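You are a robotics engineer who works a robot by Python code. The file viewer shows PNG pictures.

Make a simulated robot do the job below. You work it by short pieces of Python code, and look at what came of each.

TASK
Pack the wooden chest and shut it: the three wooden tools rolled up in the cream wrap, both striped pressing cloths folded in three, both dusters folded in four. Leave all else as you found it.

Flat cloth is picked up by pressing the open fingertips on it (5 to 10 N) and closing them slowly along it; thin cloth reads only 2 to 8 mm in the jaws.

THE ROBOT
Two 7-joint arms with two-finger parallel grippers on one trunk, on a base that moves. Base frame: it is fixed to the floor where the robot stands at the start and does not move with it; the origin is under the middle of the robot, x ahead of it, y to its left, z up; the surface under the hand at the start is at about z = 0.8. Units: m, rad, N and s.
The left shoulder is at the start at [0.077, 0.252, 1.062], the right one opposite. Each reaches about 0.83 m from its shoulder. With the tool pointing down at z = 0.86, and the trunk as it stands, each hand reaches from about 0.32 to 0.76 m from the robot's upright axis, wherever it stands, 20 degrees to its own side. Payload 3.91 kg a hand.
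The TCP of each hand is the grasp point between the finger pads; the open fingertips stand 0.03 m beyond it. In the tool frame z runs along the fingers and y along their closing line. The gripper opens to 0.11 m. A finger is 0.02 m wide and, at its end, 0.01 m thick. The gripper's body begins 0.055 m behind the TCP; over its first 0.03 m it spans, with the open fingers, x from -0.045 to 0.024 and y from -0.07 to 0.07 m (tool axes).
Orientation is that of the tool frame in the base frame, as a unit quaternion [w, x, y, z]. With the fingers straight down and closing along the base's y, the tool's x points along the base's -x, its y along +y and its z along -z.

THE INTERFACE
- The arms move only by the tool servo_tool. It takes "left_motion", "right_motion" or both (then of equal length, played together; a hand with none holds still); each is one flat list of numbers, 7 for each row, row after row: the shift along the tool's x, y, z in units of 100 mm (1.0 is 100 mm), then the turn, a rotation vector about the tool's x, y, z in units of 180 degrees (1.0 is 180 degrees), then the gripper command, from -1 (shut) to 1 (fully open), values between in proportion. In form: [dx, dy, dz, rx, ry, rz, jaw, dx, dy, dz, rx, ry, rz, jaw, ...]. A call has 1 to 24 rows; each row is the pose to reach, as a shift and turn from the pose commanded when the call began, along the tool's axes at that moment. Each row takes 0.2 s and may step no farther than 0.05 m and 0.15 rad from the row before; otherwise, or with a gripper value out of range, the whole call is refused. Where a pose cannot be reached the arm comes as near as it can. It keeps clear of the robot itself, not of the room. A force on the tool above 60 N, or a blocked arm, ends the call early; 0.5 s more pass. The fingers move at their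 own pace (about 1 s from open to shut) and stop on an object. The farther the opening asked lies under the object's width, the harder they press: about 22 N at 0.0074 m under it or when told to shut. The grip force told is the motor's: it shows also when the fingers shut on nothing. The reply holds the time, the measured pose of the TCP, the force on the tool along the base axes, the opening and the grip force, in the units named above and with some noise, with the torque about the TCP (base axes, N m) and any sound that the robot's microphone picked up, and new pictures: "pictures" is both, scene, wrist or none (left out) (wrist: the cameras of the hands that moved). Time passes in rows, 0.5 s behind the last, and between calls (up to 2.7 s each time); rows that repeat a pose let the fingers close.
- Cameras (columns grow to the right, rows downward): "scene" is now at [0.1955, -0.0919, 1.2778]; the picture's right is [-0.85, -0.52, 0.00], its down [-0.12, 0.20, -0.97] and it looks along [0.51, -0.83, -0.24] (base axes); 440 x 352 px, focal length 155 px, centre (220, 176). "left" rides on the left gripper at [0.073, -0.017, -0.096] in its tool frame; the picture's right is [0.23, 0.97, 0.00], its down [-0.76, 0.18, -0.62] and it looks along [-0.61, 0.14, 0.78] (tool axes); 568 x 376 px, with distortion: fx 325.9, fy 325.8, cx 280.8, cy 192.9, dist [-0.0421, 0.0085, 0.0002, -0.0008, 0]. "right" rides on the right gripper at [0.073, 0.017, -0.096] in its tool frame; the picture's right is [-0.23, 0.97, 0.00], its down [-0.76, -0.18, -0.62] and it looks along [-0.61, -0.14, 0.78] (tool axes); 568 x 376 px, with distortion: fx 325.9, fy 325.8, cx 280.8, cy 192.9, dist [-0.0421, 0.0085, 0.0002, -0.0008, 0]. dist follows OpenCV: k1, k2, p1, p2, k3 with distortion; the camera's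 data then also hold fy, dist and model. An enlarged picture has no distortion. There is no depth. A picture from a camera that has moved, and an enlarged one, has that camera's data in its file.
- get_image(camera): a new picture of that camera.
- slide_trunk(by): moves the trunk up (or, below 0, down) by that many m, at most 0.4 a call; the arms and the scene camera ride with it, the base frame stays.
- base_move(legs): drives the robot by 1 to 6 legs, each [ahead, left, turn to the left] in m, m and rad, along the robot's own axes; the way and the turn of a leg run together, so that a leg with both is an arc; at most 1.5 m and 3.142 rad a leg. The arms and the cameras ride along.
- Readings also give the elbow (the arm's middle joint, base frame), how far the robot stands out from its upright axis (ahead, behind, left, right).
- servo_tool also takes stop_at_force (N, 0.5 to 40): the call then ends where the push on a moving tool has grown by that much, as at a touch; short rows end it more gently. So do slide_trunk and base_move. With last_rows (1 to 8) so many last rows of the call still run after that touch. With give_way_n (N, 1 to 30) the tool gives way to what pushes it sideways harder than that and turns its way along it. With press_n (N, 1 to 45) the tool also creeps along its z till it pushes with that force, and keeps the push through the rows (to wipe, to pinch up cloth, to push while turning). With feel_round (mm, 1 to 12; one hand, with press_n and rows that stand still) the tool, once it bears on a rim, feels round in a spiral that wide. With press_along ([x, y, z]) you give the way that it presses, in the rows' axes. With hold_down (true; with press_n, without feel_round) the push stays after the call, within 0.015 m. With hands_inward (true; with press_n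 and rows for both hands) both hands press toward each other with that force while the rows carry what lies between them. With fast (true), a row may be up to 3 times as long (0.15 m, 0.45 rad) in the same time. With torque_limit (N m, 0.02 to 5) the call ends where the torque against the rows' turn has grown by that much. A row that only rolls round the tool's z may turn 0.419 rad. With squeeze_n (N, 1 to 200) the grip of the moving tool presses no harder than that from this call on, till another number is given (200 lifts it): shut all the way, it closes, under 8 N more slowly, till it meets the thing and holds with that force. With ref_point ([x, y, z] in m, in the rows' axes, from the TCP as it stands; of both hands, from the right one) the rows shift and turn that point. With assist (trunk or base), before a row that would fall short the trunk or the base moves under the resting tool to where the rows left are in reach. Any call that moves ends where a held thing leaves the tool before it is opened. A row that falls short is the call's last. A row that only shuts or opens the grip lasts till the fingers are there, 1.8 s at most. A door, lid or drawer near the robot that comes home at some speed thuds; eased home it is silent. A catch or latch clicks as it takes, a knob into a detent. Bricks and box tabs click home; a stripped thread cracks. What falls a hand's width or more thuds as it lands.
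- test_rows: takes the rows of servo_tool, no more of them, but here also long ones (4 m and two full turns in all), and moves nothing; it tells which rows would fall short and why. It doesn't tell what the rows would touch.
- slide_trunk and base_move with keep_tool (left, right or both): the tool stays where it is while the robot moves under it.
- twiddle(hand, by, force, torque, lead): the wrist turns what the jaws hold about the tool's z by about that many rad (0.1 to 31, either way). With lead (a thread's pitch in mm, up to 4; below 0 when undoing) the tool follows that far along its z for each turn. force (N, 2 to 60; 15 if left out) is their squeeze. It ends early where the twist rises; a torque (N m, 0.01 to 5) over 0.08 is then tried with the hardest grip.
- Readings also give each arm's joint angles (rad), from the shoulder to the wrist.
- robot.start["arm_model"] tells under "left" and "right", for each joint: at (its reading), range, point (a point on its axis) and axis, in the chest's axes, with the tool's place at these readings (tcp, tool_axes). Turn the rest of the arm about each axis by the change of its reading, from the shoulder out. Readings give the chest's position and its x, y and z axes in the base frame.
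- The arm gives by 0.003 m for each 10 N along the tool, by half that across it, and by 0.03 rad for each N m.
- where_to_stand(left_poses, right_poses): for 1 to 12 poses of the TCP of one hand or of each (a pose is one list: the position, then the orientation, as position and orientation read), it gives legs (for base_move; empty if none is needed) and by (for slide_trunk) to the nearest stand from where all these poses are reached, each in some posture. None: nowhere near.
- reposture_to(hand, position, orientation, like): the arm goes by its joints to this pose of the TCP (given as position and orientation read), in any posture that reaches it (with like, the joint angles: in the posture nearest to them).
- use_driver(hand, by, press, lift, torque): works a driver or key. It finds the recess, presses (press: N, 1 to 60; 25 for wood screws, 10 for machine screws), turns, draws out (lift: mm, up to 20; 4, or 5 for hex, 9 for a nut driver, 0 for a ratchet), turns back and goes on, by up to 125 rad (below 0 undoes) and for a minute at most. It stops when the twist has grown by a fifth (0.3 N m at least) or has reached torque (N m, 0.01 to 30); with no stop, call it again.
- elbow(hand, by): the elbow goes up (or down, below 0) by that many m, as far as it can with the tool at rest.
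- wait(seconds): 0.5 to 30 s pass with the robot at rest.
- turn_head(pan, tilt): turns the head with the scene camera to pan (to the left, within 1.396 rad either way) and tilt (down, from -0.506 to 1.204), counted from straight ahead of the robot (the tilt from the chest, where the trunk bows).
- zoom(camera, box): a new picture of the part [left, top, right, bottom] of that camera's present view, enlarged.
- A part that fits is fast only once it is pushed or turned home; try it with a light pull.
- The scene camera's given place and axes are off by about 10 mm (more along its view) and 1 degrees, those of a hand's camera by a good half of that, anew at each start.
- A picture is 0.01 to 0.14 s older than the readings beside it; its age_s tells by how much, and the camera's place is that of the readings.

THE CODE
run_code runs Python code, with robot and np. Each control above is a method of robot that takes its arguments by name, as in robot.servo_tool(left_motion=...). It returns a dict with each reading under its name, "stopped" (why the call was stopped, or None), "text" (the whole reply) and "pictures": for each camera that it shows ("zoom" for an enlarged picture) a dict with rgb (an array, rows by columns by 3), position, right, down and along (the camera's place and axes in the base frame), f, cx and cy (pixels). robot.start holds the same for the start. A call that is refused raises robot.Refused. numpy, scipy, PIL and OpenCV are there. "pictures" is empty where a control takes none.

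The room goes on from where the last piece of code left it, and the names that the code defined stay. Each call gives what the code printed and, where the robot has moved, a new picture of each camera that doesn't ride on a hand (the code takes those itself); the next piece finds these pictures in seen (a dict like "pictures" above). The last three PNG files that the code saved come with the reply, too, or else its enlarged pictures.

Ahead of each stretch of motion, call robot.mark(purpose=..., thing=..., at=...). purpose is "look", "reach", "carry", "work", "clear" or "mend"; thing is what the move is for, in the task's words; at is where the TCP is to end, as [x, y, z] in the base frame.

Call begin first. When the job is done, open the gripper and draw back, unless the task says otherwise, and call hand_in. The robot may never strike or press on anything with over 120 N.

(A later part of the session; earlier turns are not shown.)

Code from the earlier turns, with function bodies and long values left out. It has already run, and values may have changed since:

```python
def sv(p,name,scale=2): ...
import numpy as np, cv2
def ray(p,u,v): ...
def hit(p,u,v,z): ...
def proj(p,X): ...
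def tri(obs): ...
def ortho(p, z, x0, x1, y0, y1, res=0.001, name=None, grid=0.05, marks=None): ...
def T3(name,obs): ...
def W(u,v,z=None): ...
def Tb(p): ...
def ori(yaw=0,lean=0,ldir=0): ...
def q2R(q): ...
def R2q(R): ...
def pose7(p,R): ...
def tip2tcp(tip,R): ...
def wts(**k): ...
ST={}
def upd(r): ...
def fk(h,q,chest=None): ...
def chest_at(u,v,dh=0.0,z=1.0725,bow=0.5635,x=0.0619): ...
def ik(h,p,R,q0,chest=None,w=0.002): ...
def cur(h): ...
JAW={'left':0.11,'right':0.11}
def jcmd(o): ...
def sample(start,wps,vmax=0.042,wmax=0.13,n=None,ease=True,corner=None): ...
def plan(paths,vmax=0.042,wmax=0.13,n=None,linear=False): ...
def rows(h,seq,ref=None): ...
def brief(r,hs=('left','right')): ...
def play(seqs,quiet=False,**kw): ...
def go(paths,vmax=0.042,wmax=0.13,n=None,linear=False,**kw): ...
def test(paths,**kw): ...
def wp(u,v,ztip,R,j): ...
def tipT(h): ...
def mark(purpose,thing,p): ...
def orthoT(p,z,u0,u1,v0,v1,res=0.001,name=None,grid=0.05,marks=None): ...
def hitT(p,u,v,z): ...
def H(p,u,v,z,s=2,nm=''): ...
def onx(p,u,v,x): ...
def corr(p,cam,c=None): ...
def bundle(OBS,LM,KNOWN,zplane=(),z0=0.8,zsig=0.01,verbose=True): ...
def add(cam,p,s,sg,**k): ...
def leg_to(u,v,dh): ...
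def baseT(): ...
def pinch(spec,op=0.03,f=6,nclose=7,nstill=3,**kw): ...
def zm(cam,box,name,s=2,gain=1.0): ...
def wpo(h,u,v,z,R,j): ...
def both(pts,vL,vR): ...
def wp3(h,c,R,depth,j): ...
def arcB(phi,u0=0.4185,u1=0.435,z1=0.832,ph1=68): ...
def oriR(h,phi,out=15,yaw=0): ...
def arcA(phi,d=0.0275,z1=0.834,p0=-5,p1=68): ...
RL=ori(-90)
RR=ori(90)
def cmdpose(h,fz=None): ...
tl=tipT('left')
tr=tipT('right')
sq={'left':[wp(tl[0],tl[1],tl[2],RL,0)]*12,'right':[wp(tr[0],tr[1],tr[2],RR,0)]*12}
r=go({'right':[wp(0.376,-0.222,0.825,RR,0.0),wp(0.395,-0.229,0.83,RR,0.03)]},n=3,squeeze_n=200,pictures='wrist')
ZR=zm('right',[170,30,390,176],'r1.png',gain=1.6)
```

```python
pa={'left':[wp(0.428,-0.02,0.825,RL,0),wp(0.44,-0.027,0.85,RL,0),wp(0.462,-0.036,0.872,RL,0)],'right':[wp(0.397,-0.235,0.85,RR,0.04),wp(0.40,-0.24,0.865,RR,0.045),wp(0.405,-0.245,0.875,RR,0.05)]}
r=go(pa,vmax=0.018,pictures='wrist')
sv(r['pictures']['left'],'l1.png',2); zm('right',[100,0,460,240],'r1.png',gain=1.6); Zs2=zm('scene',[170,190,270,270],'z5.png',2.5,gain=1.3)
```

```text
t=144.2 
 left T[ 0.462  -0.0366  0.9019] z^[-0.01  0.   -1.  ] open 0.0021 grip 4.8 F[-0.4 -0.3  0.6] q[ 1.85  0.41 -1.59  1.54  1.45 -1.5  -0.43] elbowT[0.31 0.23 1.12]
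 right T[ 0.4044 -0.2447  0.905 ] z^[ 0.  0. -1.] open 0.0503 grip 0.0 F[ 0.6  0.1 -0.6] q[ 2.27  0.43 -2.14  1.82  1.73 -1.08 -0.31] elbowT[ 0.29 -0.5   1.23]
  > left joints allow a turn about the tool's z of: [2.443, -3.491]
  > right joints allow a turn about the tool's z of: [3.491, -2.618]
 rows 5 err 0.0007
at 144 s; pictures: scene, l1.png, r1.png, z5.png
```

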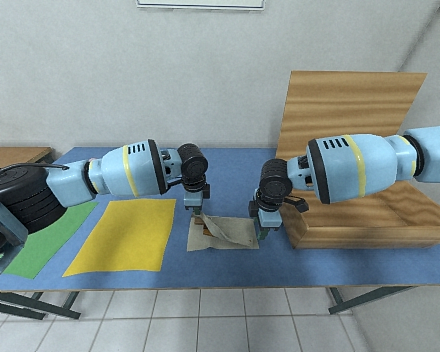

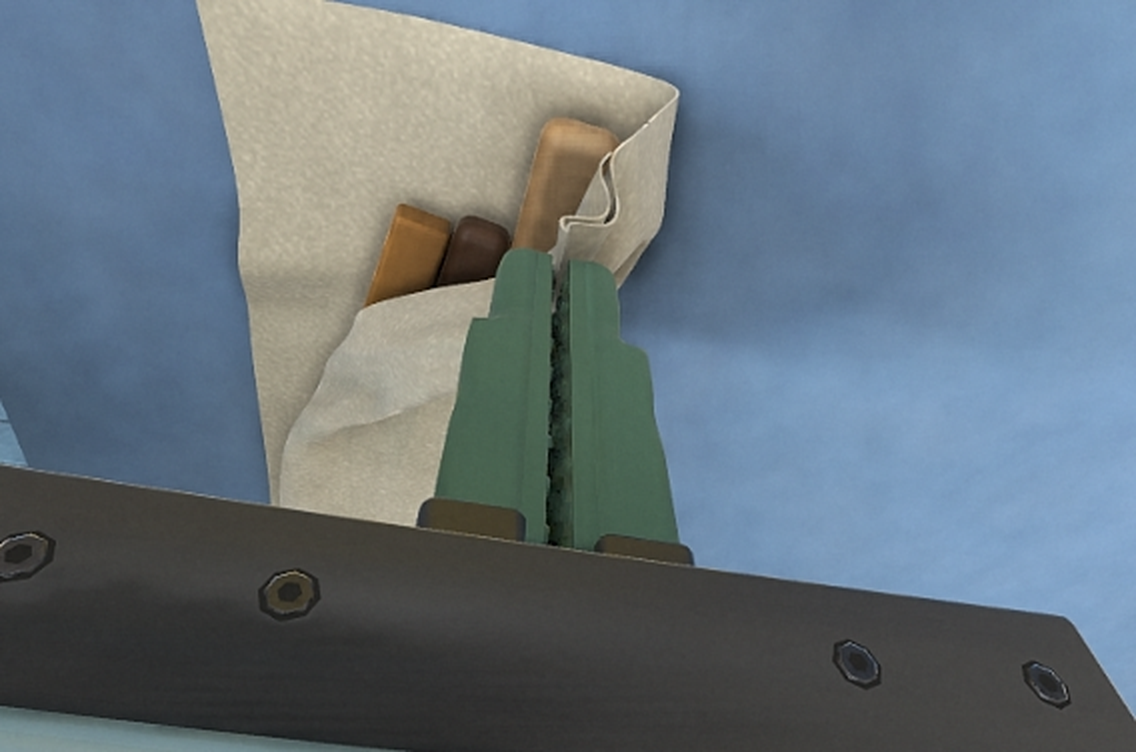

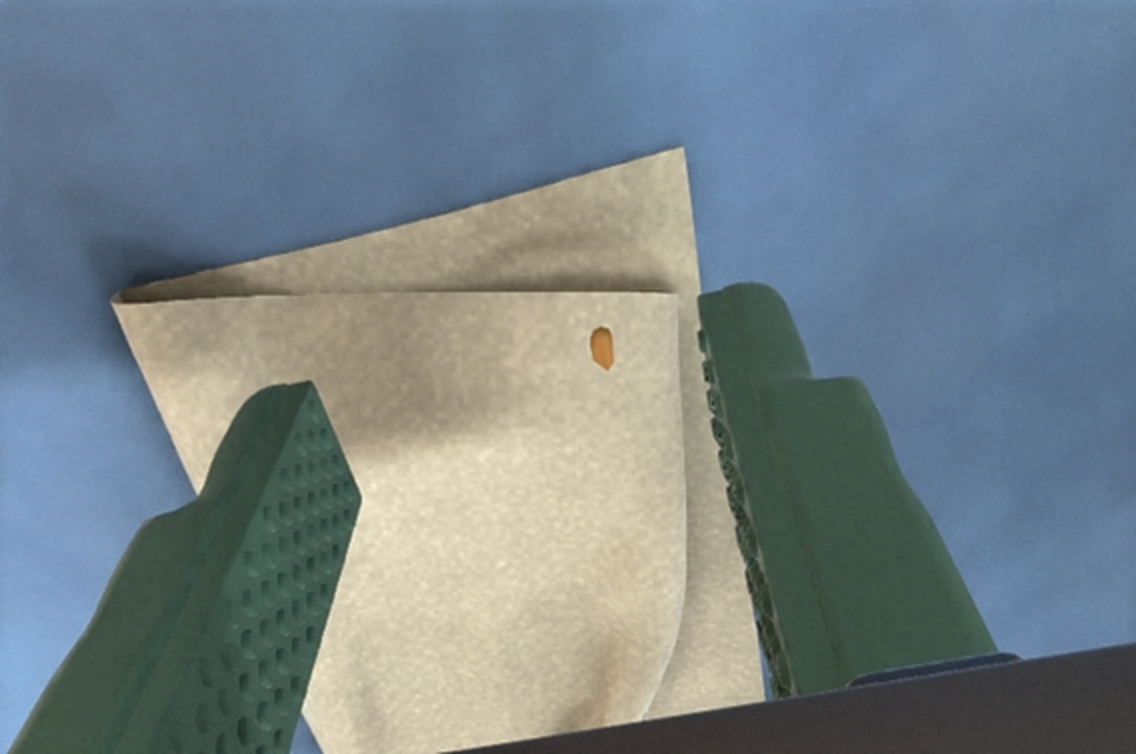

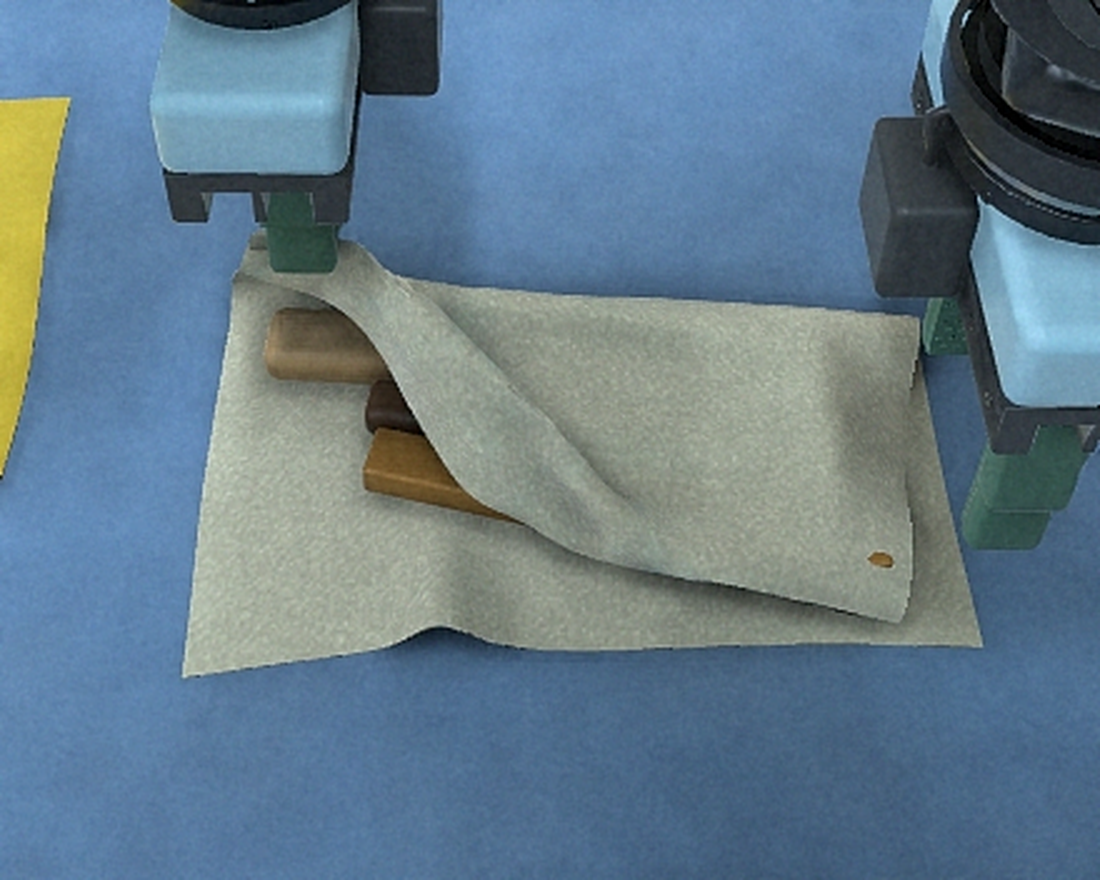

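```python
L14=corr(r['pictures']['left'],'left')
def curve_tri(pA,ptsA,sA,pB,polyB,sB,z0=0.80,z1=1.0):
    PB=np.array(polyB,float)/sB; PB=np.vstack([np.linspace(PB[i],PB[i+1],40) for i in range(len(PB)-1)])
    out=[]
    for u,v in ptsA:
        zs=np.arange(z0,z1,0.0005); X=np.array([hit(pA,u/sA,v/sA,z) for z in zs]); uv=proj(pB,X)
        d=np.linalg.norm(uv[:,None]-PB[None],axis=2).min(1); i=d.argmin(); out.append(Tb(X[i])); print((u,v),Tb(X[i]).round(4),round(d[i],1))
    return out
curve_tri(Zs2,[(350,315),(400,390),(440,455),(480,497),(560,545),(640,572),(720,583),(800,600)],2.5,L14,[(495,280),(430,290),(365,308),(325,370),(285,440),(280,500)],2)
for u,v,z in [(400,205,.801),(450,220,.801),(470,216,.801),(505,228,.801),(555,120,.801),(615,132,.801),(368,303,.805),(520,240,.806),(679,92,.806),(197,0,.801)]: H(L14,u,v,z)
```

```text
(350, 315) [ 0.4165 -0.0585  0.904 ] 0.4
(400, 390) [ 0.4416 -0.0675  0.8225] 0.2
(440, 455) [ 0.4105 -0.0826  0.8375] 0.1
(480, 497) [ 0.4067 -0.0949  0.819 ] 0.1
(560, 545) [ 0.3963 -0.1201  0.809 ] 0.1
(640, 572) [ 0.3863 -0.1447  0.8125] 0.2
(720, 583) [ 0.3814 -0.1687  0.816 ] 0.3
(800, 600) [ 0.378  -0.1931  0.8125] 0.3
 [ 0.4162 -0.0565  0.801 ]
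 [ 0.4323 -0.058   0.801 ]
 [ 0.4383 -0.0553  0.801 ]
 [ 0.4499 -0.0568  0.801 ]
 [ 0.4582 -0.0202  0.801 ]
 [ 0.4761 -0.0196  0.801 ]
 [ 0.4088 -0.0925  0.805 ]
 [ 0.4552 -0.0574  0.806 ]
 [ 0.4897 -0.0037  0.806 ]
 [ 0.3587 -0.0105  0.801 ]
at 144 s; pictures: none, as the robot has not moved
```

```python
Ry=ori(-11)
r=go({'right':[wp(0.406,-0.20,0.86,ori(20),0.035),wp(0.407,-0.178,0.832,Ry,0.03)]},pictures='wrist')
ZR=zm('right',[100,0,460,240],'r1.png',gain=1.6); Zs2=zm('scene',[170,190,270,270],'z5.png',2.5,gain=1.3)
```

```text
t=147.7 
 right T[ 0.407  -0.1782  0.8614] z^[-0. -0. -1.] open 0.0298 grip 0.0 F[0.3 0.1 0.2] q[ 2.2   0.19 -2.2   1.65  1.77 -0.98  1.52] elbowT[ 0.32 -0.42  1.22]
  > right joints allow a turn about the tool's z of: [1.571, -4.538]
 rows 14 err 0.0006
at 148 s; pictures: scene, r1.png, z5.png
```

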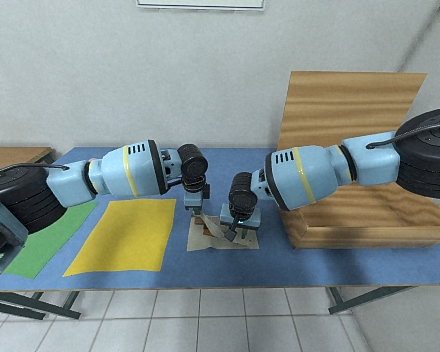

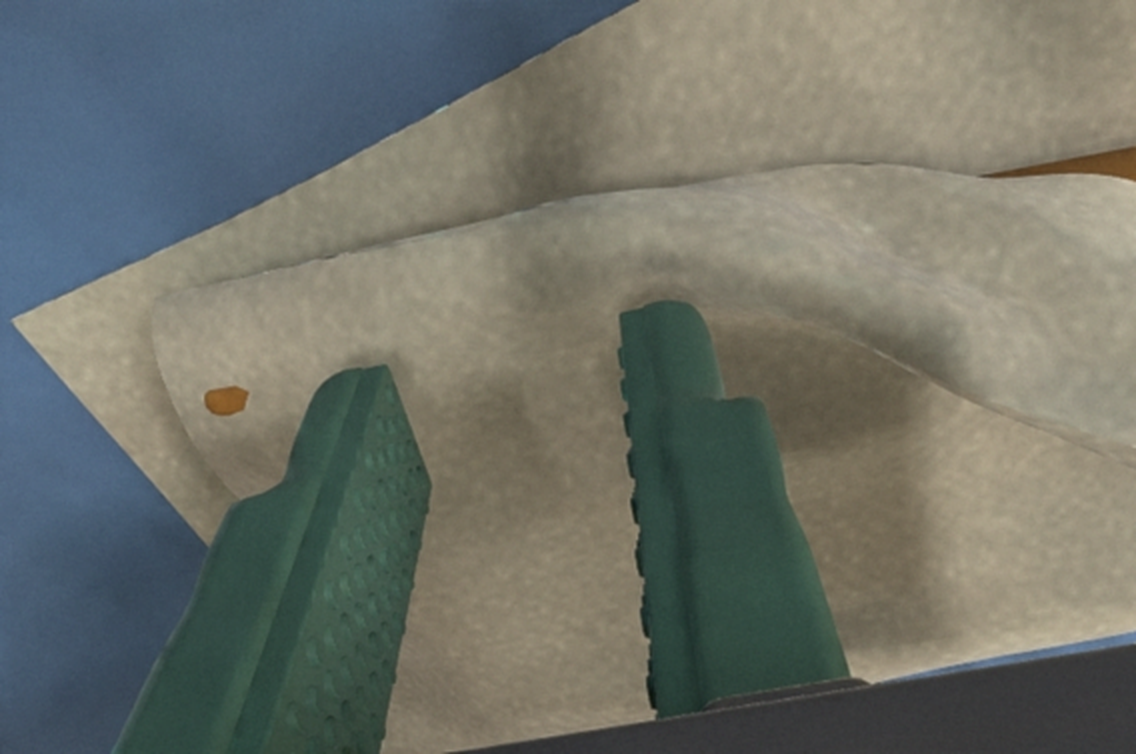

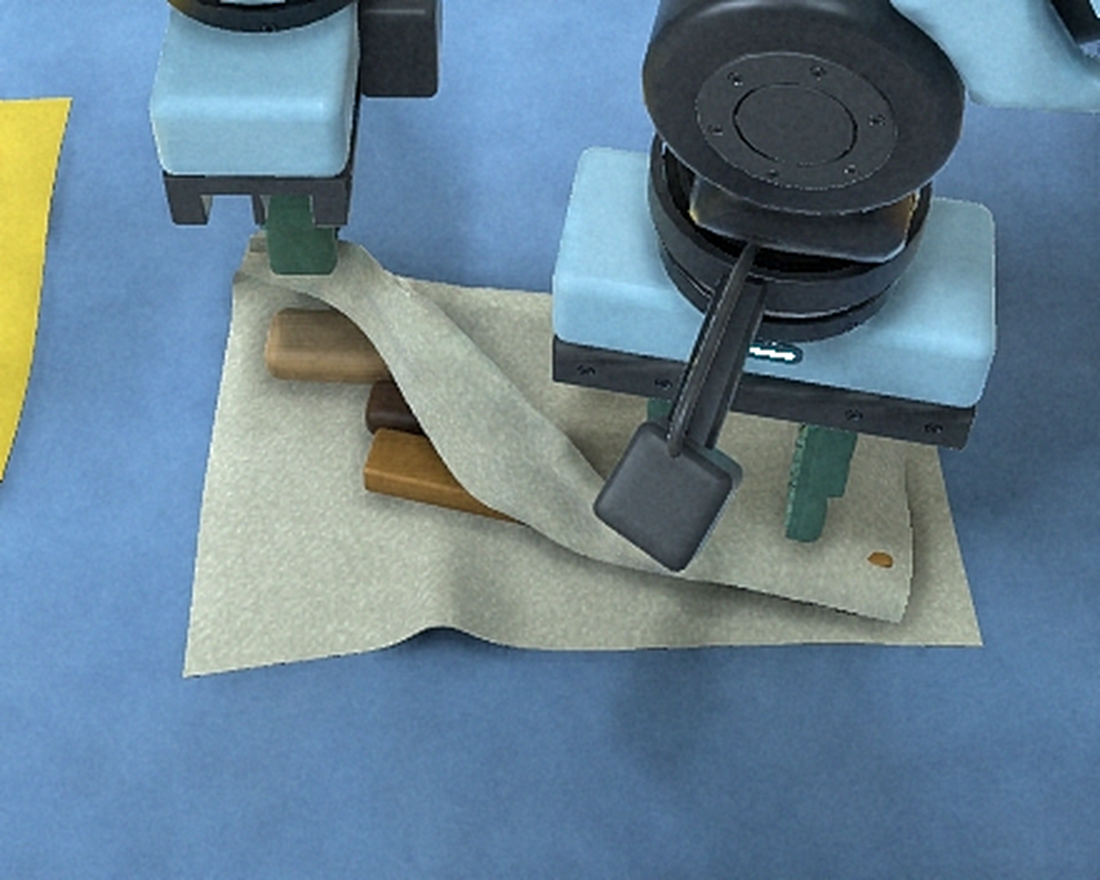

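```python
r=go({'right':[wp(0.406,-0.178,0.8125,Ry,0.03)]},n=5,stop_at_force=1.5)
t=tipT('right')
r=pinch({'right':((t[0],t[1]),Ry,(-0.0027,-0.014))},f=3,nstill=2,pictures='wrist')
ZR=zm('right',[170,30,390,176],'r1.png',gain=1.6)
```

```text
t=149.3 
 right T[ 0.4065 -0.1781  0.8486] z^[ 0.  0. -1.] open 0.0298 grip 0.0 F[-0.1  0.2  0.5] q[ 2.17  0.19 -2.2   1.64  1.74 -0.97  1.52] elbowT[ 0.32 -0.42  1.21]
 STOPPED: stopped in row 5 (right hand): the force on the tool changed by as much as was asked; the commanded pose now lies on the row's line, as far along as the tool got
  > right joints allow a turn about the tool's z of: [1.571, -4.538]
  > stopped in row 5 (right hand): the force on the tool changed by as much as was asked; the commanded pose now lies on the row's line, as far along as the tool got
 rows 5 err 0.0061
t=151.7 
 right T[ 0.4039 -0.1917  0.8482] z^[ 0.  0. -1.] open 0.0000 grip 0.9 F[0.8 1.7 2.9] q[ 2.18  0.22 -2.22  1.68  1.72 -0.96  1.52] elbowT[ 0.31 -0.43  1.21]
  > right joints allow a turn about the tool's z of: [1.571, -4.538]
 rows 10 err 0.0005
at 152 s; pictures: scene, r1.png
```

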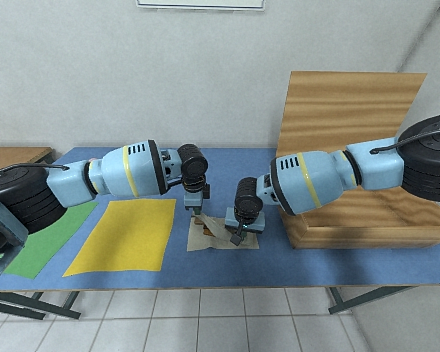

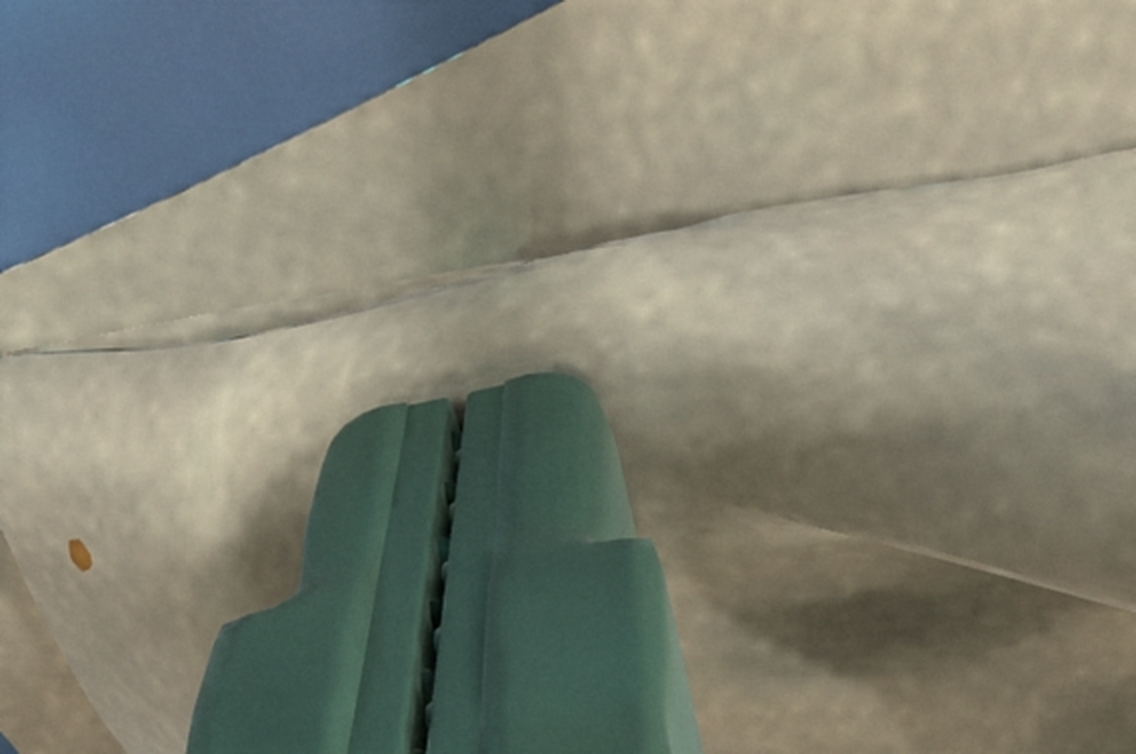

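```python
r=go({'right':[wp(0.405,-0.195,0.835,ori(-5),0.01),wp(0.425,-0.225,0.85,ori(60),0.035),wp(0.433,-0.233,0.832,RR,0.036)]},pictures='wrist')
ZR=zm('right',[130,0,430,200],'r1.png',gain=1.6)
```

```text
t=154.8 
 right T[ 0.4334 -0.2329  0.8603] z^[-0. -0. -1.] open 0.0352 grip 0.0 F[-0.1 -0.2 -0.7] q[ 2.12  0.36 -2.11  1.63  1.69 -1.08 -0.38] elbowT[ 0.31 -0.47  1.19]
  > right joints allow a turn about the tool's z of: [3.491, -2.618]
 rows 14 err 0.0018
at 155 s; pictures: scene, r1.png
```

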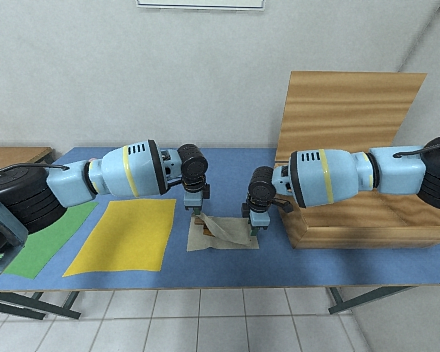

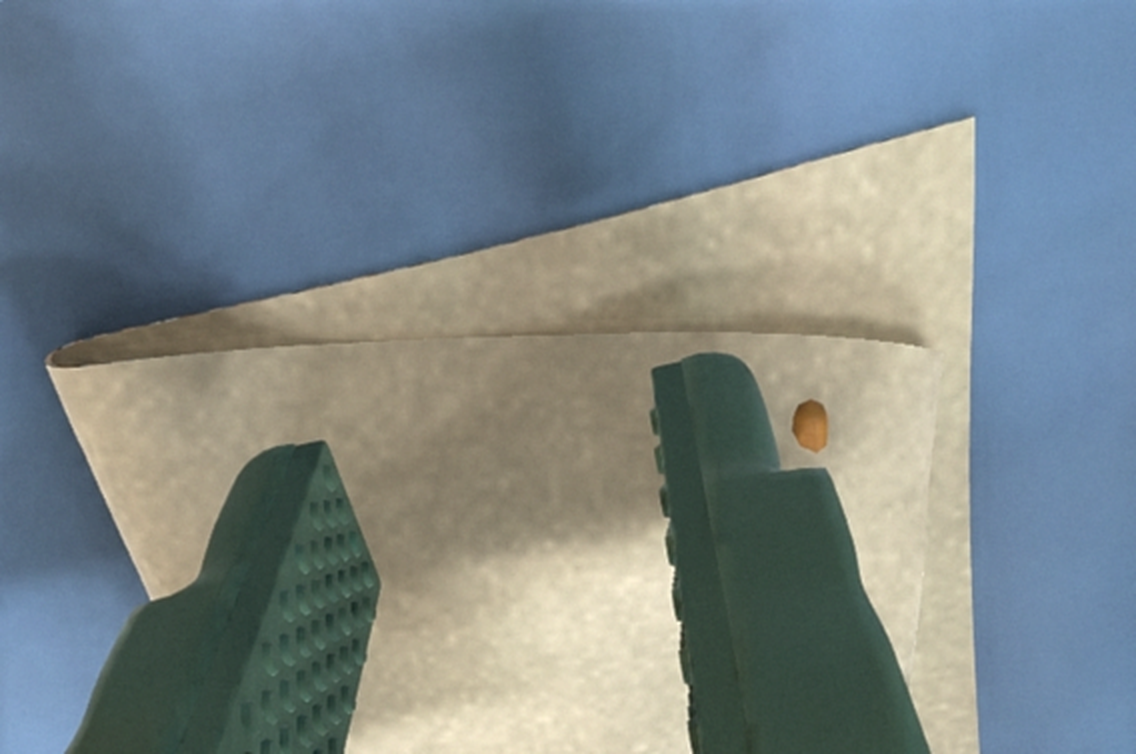

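```python
for u,v,z in [(812,410,.812),(650,333,.812),(350,342,.812),(925,347,.81)]: H(ZR,u,v,z)
r=go({'right':[wp(0.433,-0.233,0.809,RR,0.036)]},n=5,stop_at_force=2.5)
if not r['stopped']:
    sq=[wp(0.433,-0.233,0.809,RR,0.036*(1-k/7)) for k in range(1,8)]; sq.append(sq[-1])
    r=play({'right':sq},pictures='wrist')
    ZR=zm('right',[170,30,390,176],'r1.png',gain=1.6)
```

```text
[ 0.3981 -0.2263  0.812 ]
 [ 0.416  -0.2402  0.812 ]
 [ 0.451 -0.247  0.812]
 [ 0.3837 -0.2304  0.81  ]
t=156.2 
 right T[ 0.4331 -0.2337  0.8397] z^[ 0. -0. -1.] open 0.0352 grip 0.0 F[-0.3 -0.2  0.3] q[ 2.1   0.35 -2.14  1.61  1.66 -1.04 -0.36] elbowT[ 0.31 -0.47  1.18]
  > right joints allow a turn about the tool's z of: [3.491, -2.618]
 rows 5 err 0.0010
t=159.1 
 right T[ 0.4324 -0.233   0.8387] z^[-0.01  0.01 -1.  ] open 0.0000 grip 17.0 F[ 0.1 -0.2  0. ] q[ 2.09  0.35 -2.13  1.61  1.67 -1.04 -0.38] elbowT[ 0.31 -0.47  1.18]
  > right joints allow a turn about the tool's z of: [3.491, -2.618]
 rows 8 err 0.0006
at 159 s; pictures: scene, r1.png
```

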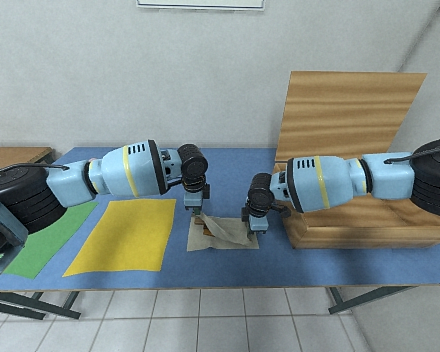

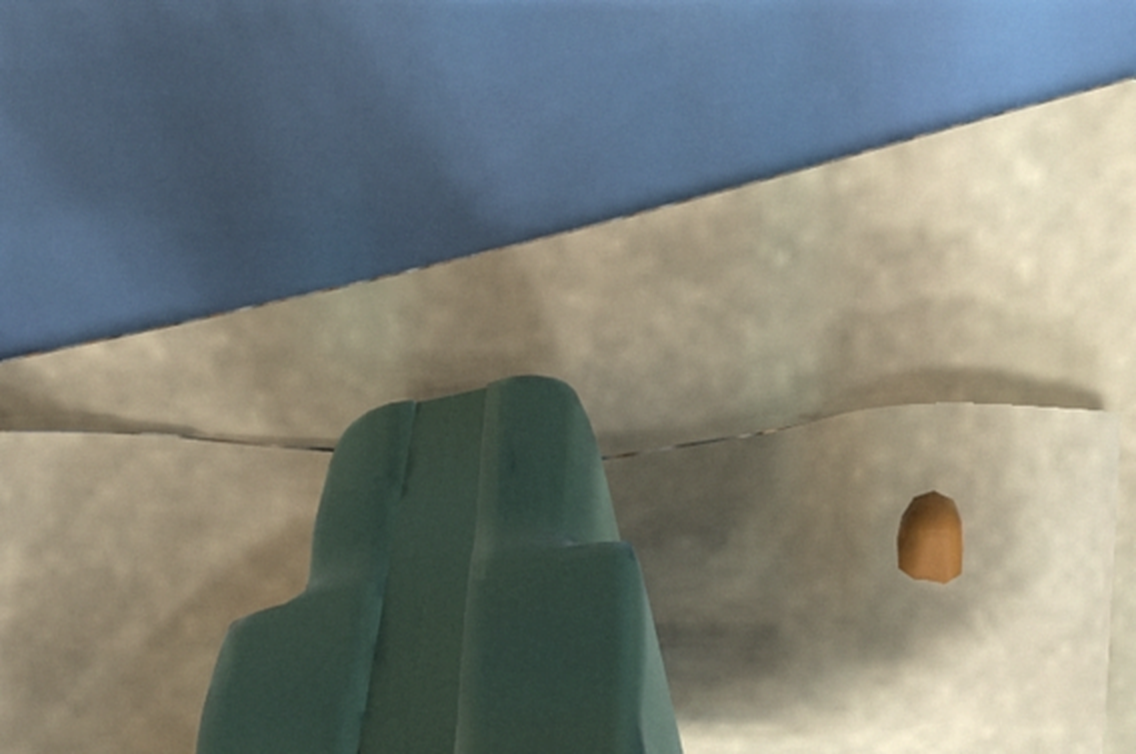

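```python
r=play({'right':[wp(0.433,-0.232,0.816,RR,0.0),wp(0.433,-0.231,0.818,RR,0.034),wp(0.433,-0.231,0.816,RR,0.034),wp(0.433,-0.231,0.8095,RR,0.034)]},quiet=True)
r=pinch({'right':((0.433,-0.231),RR,(0,0))},op=0.034,f=7,nstill=4,nclose=8,pictures='wrist')
ZR=zm('right',[170,30,390,176],'r1.png',gain=1.6)
```

```text
t=168.1 
 right T[ 0.4336 -0.2301  0.8357] z^[ 0.01  0.   -1.  ] open 0.0025 grip 6.1 F[0.8 0.7 5.8] q[ 2.08  0.34 -2.12  1.6   1.64 -1.04 -0.36] elbowT[ 0.31 -0.47  1.18]
  > right joints allow a turn about the tool's z of: [3.491, -2.618]
 rows 13 err 0.0039
at 168 s; pictures: scene, r1.png
```

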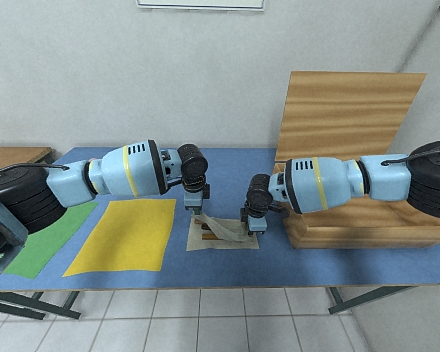

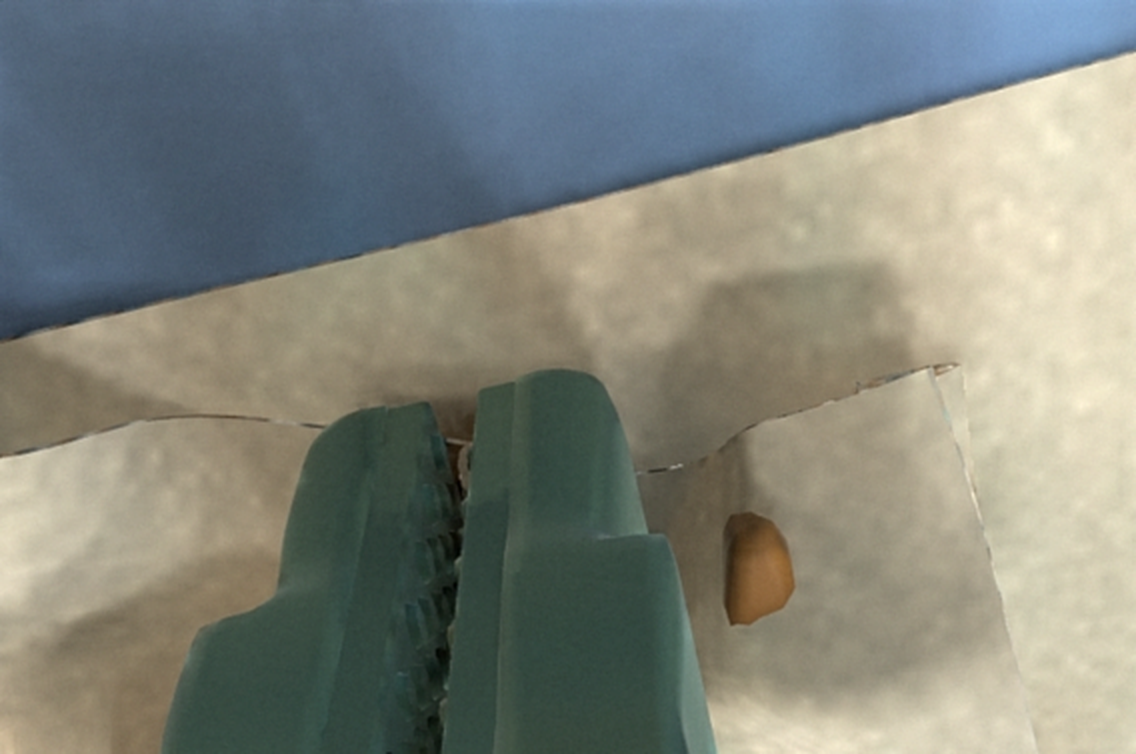

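```python
pa={'right':[wp(0.433,-0.236,0.825,RR,0),wp(0.44,-0.243,0.85,RR,0),wp(0.462,-0.245,0.87,RR,0)],'left':[wp(0.464,-0.034,0.872,RL,0),wp(0.467,-0.031,0.872,RL,0),wp(0.47,-0.029,0.872,RL,0)]}
r=go(pa,vmax=0.016,pictures='wrist')
sv(r['pictures']['left'],'l1.png',2); zm('right',[100,0,460,240],'r1.png',gain=1.6); Zs2=zm('scene',[170,190,270,270],'z5.png',2.5,gain=1.3)
```

```text
t=169.7 
 right T[ 0.4611 -0.2456  0.8968] z^[-0.01 -0.   -1.  ] open 0.0023 grip 6.2 F[ 0.   0.3 -0.5] q[ 2.16  0.38 -2.06  1.55  1.77 -1.16 -0.49] elbowT[ 0.3  -0.48  1.21]
 left T[ 0.4707 -0.0292  0.9025] z^[-0.  0. -1.] open 0.0021 grip 4.3 F[-0.4 -0.2  0.5] q[ 1.85  0.42 -1.59  1.51  1.45 -1.49 -0.47] elbowT[0.31 0.23 1.12]
  > left joints allow a turn about the tool's z of: [2.443, -3.491]
  > right joints allow a turn about the tool's z of: [3.665, -2.443]
 rows 5 err 0.0034
at 170 s; pictures: scene, l1.png, r1.png, z5.png
```

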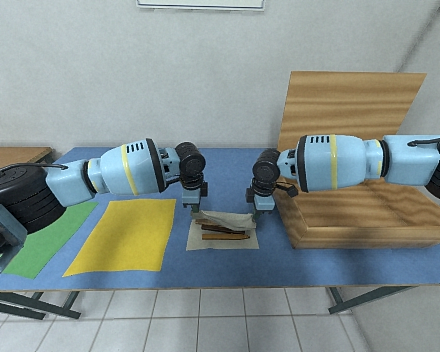

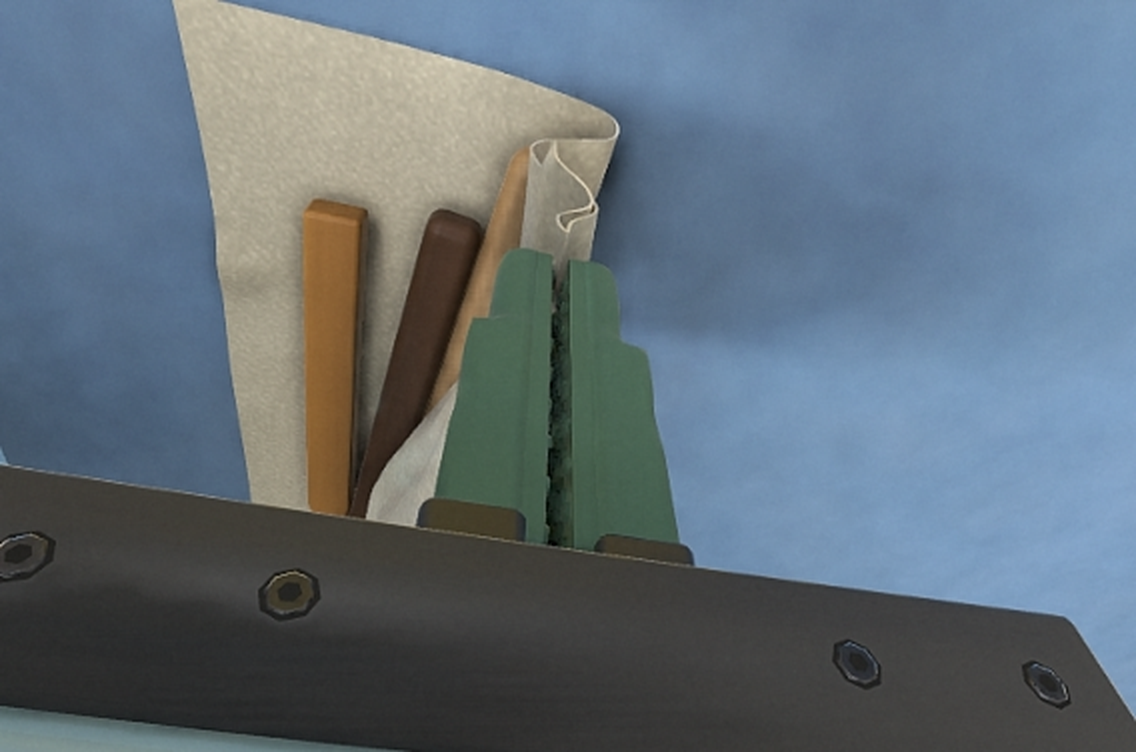

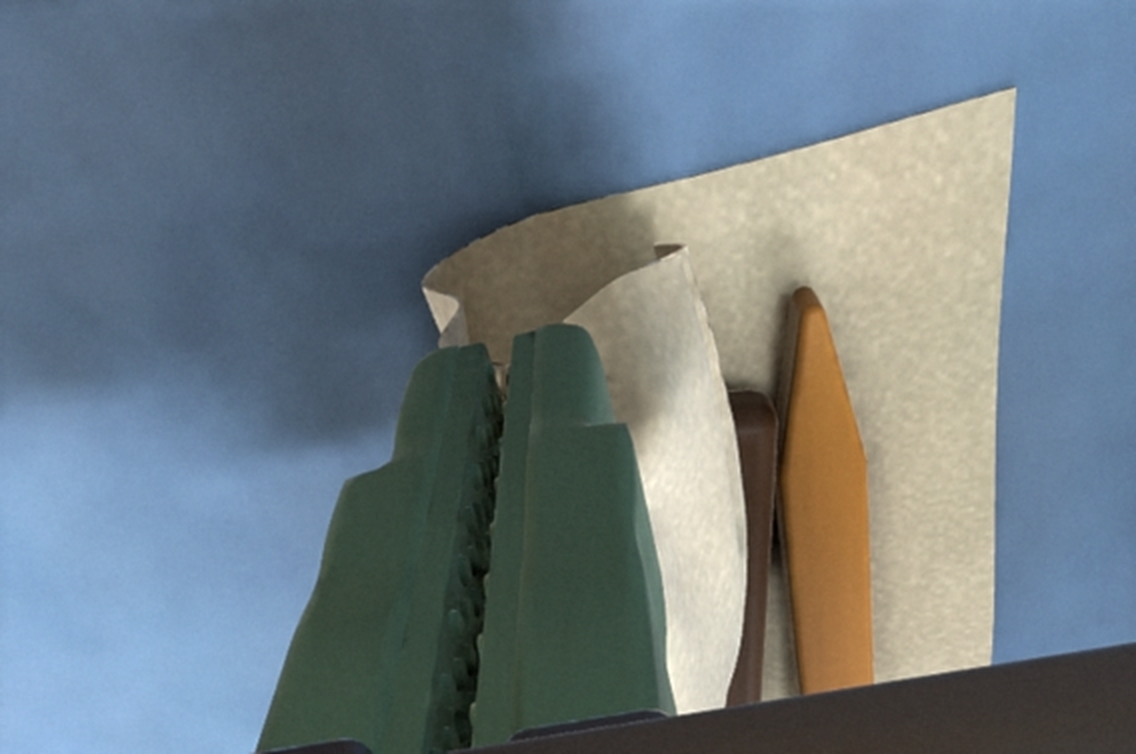

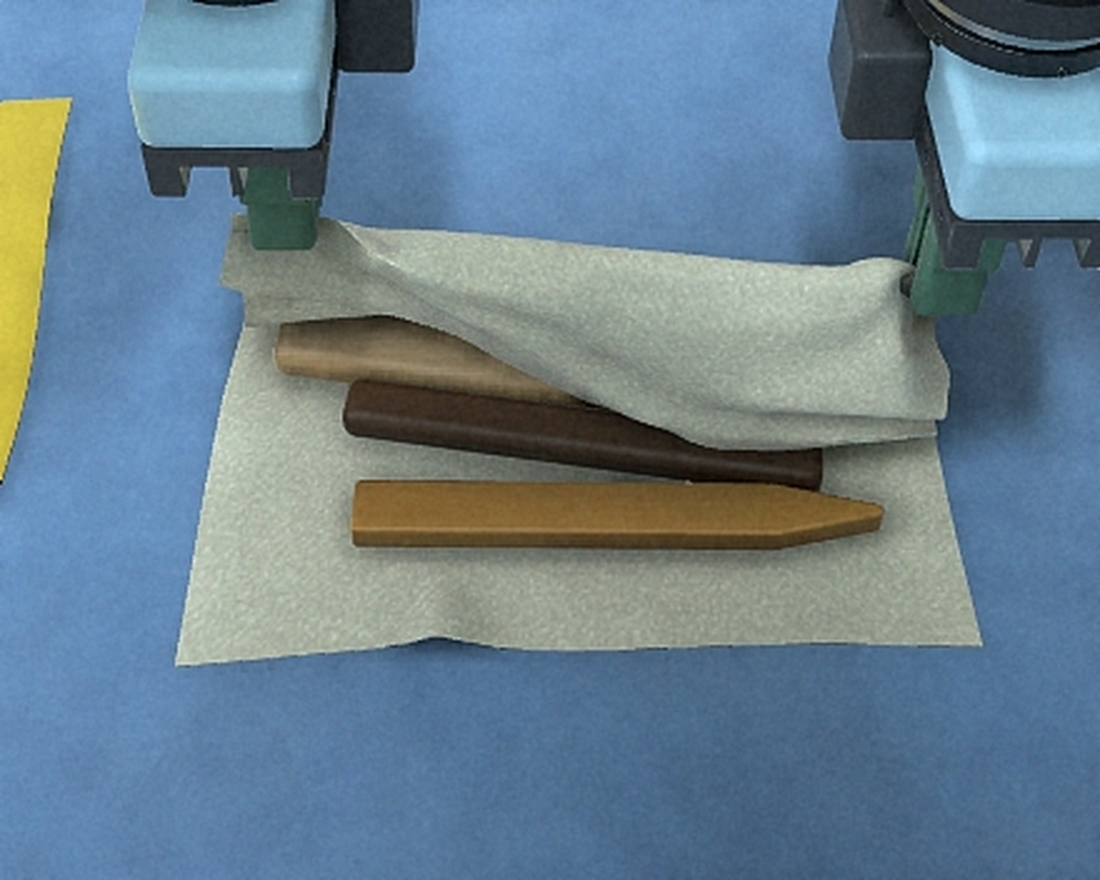

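```python
r=upd(robot.base_move(legs=[leg_to(0.025,-0.125,0)],keep_tool='both')); print(baseT())
def both2(pts,vL,vR,ld=0):
    return {'left':[wpo('left',u,vL,z,ori(-90,l,ld),j) for u,z,l,j in pts],'right':[wpo('right',u,vR,z,ori(90,l,ld),j) for u,z,l,j in pts]}
pa=both2([(0.50,0.868,8,0),(0.54,0.845,22,0),(0.562,0.817,32,0)],-0.022,-0.243)
t_=test(pa)
if 'every row is in reach' in t_['text']:
    r=go(pa,pictures='wrist')
    sv(r['pictures']['left'],'l1.png',2); zm('right',[100,0,460,240],'r1.png',gain=1.6); Zs2=zm('scene',[160,190,280,286],'z5.png',2.5,gain=1.3)
```

```text
(array([ 0.024, -0.125]), 0.1)
N 5 every row is in reach
t=174.3 
 left T[ 0.5774 -0.0223  0.8423] z^[-0.53  0.   -0.85] open 0.0021 grip 4.8 F[0.  1.4 0.5] q[ 1.72  0.   -1.57  0.5   1.71 -1.83 -1.06] elbowT[0.4  0.1  1.08]
 right T[ 0.5845 -0.2428  0.8475] z^[-0.53 -0.   -0.85] open 0.0023 grip 5.9 F[ 0.   0.3 -0.1] q[ 1.82 -0.02 -1.97  0.44  2.1  -1.76 -1.14] elbowT[ 0.41 -0.34  1.1 ]
  > left joints allow a turn about the tool's z of: [1.92, -4.014]
  > right joints allow a turn about the tool's z of: [4.189, -1.745]
 rows 5 err 0.0006
at 174 s; pictures: scene, l1.png, r1.png, z5.png
```

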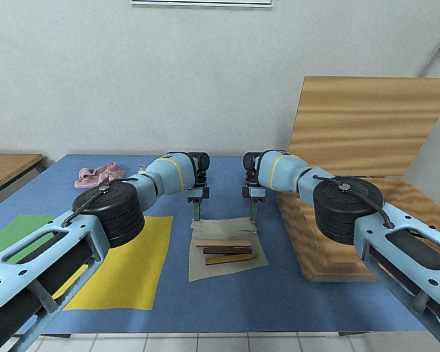

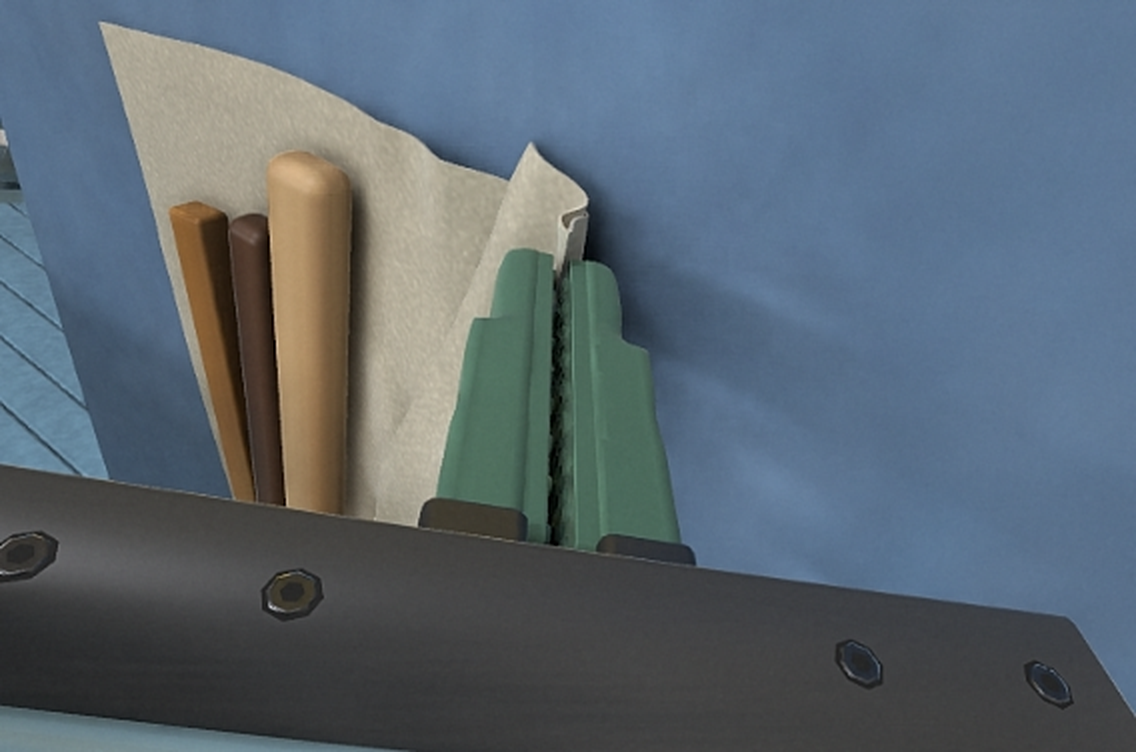

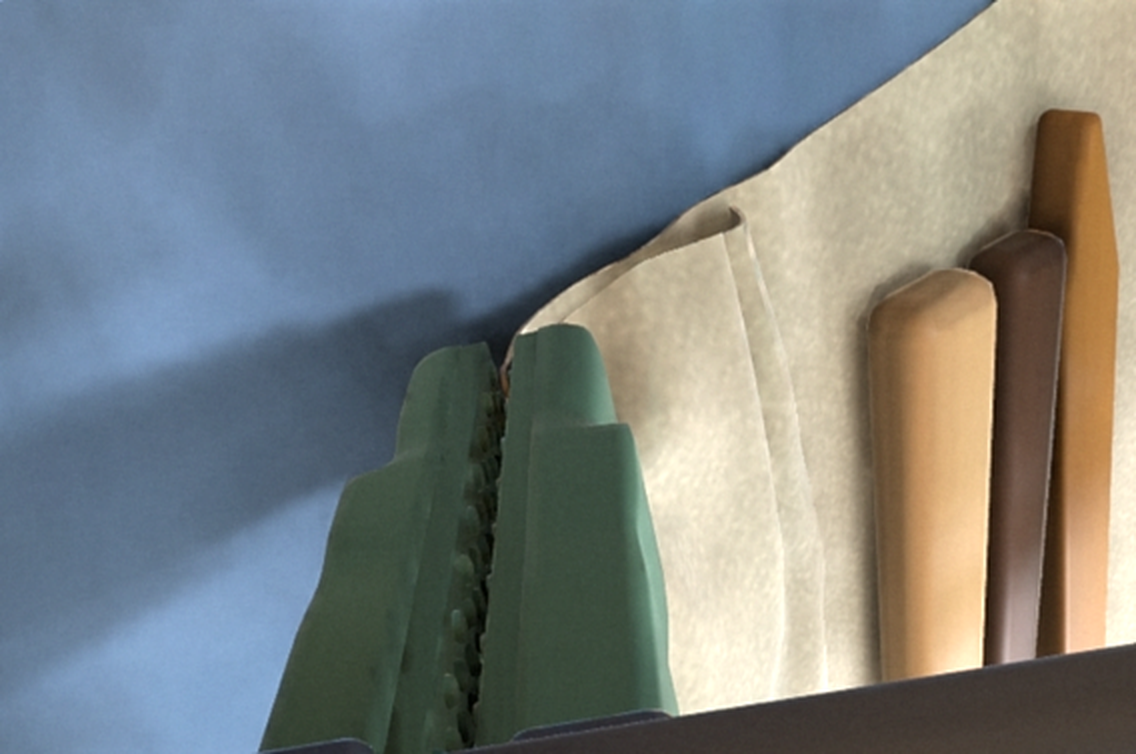

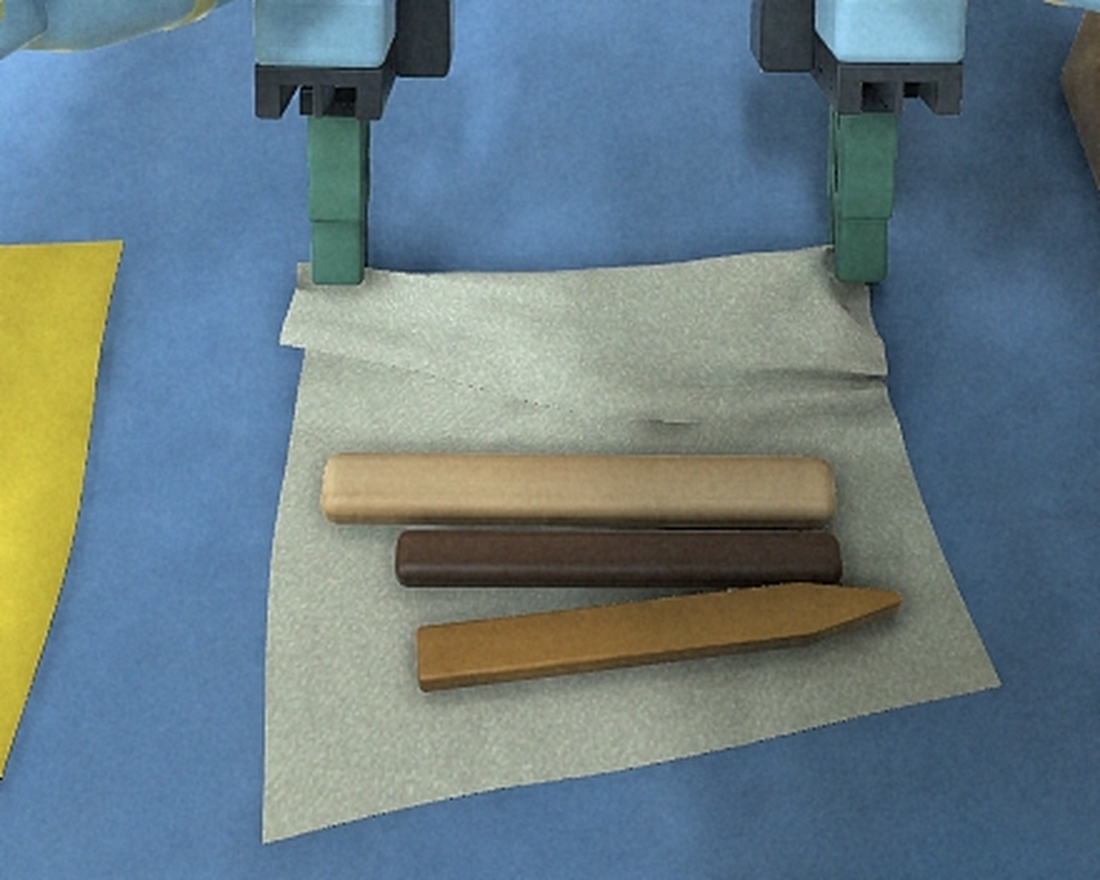

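```python
mark('clear','cream wrap',wp(0.56,-0.022,0.875,RL,0)[0])
pa=both2([(0.562,0.815,32,0.016),(0.572,0.818,30,0.024),(0.58,0.84,18,0.03),(0.555,0.875,0,0.034)],-0.022,-0.243)
sq=plan(pa); sq={h:[s[0][:2]+(0.016,)]+s for h,s in sq.items()}
r=play(sq,squeeze_n=200,pictures='wrist')
L15=corr(r['pictures']['left'],'left'); R15=corr(r['pictures']['right'],'right')
sv(r['pictures']['left'],'l1.png',2); ZR=zm('right',[100,0,460,240],'r1.png',gain=1.6); Zs2=zm('scene',[160,195,290,299],'z5.png',2.5,gain=1.3)
orthoT(Zs2,0.803,0.33,0.63,-0.3,0.05,res=0.0004,name='o.png',grid=0.02)
```

```text
t=176.4 
 left T[ 0.5562 -0.0218  0.9054] z^[-0.01  0.   -1.  ] open 0.0365 grip 0.1 F[-0.1 -0.   0.6] q[ 1.86  0.43 -1.6   1.53  1.47 -1.49 -0.46] elbowT[0.4  0.24 1.12]
 right T[ 0.5626 -0.2434  0.91  ] z^[ 0.  0. -1.] open 0.0338 grip 0.1 F[-0.2  0.2  0.1] q[ 2.21  0.38 -2.1   1.53  1.81 -1.14 -0.52] elbowT[ 0.4  -0.47  1.22]
  > left joints allow a turn about the tool's z of: [2.443, -3.491]
  > right joints allow a turn about the tool's z of: [3.665, -2.443]
 rows 6 err 0.0012
at 176 s; pictures: scene, r1.png, z5.png, o.png
```

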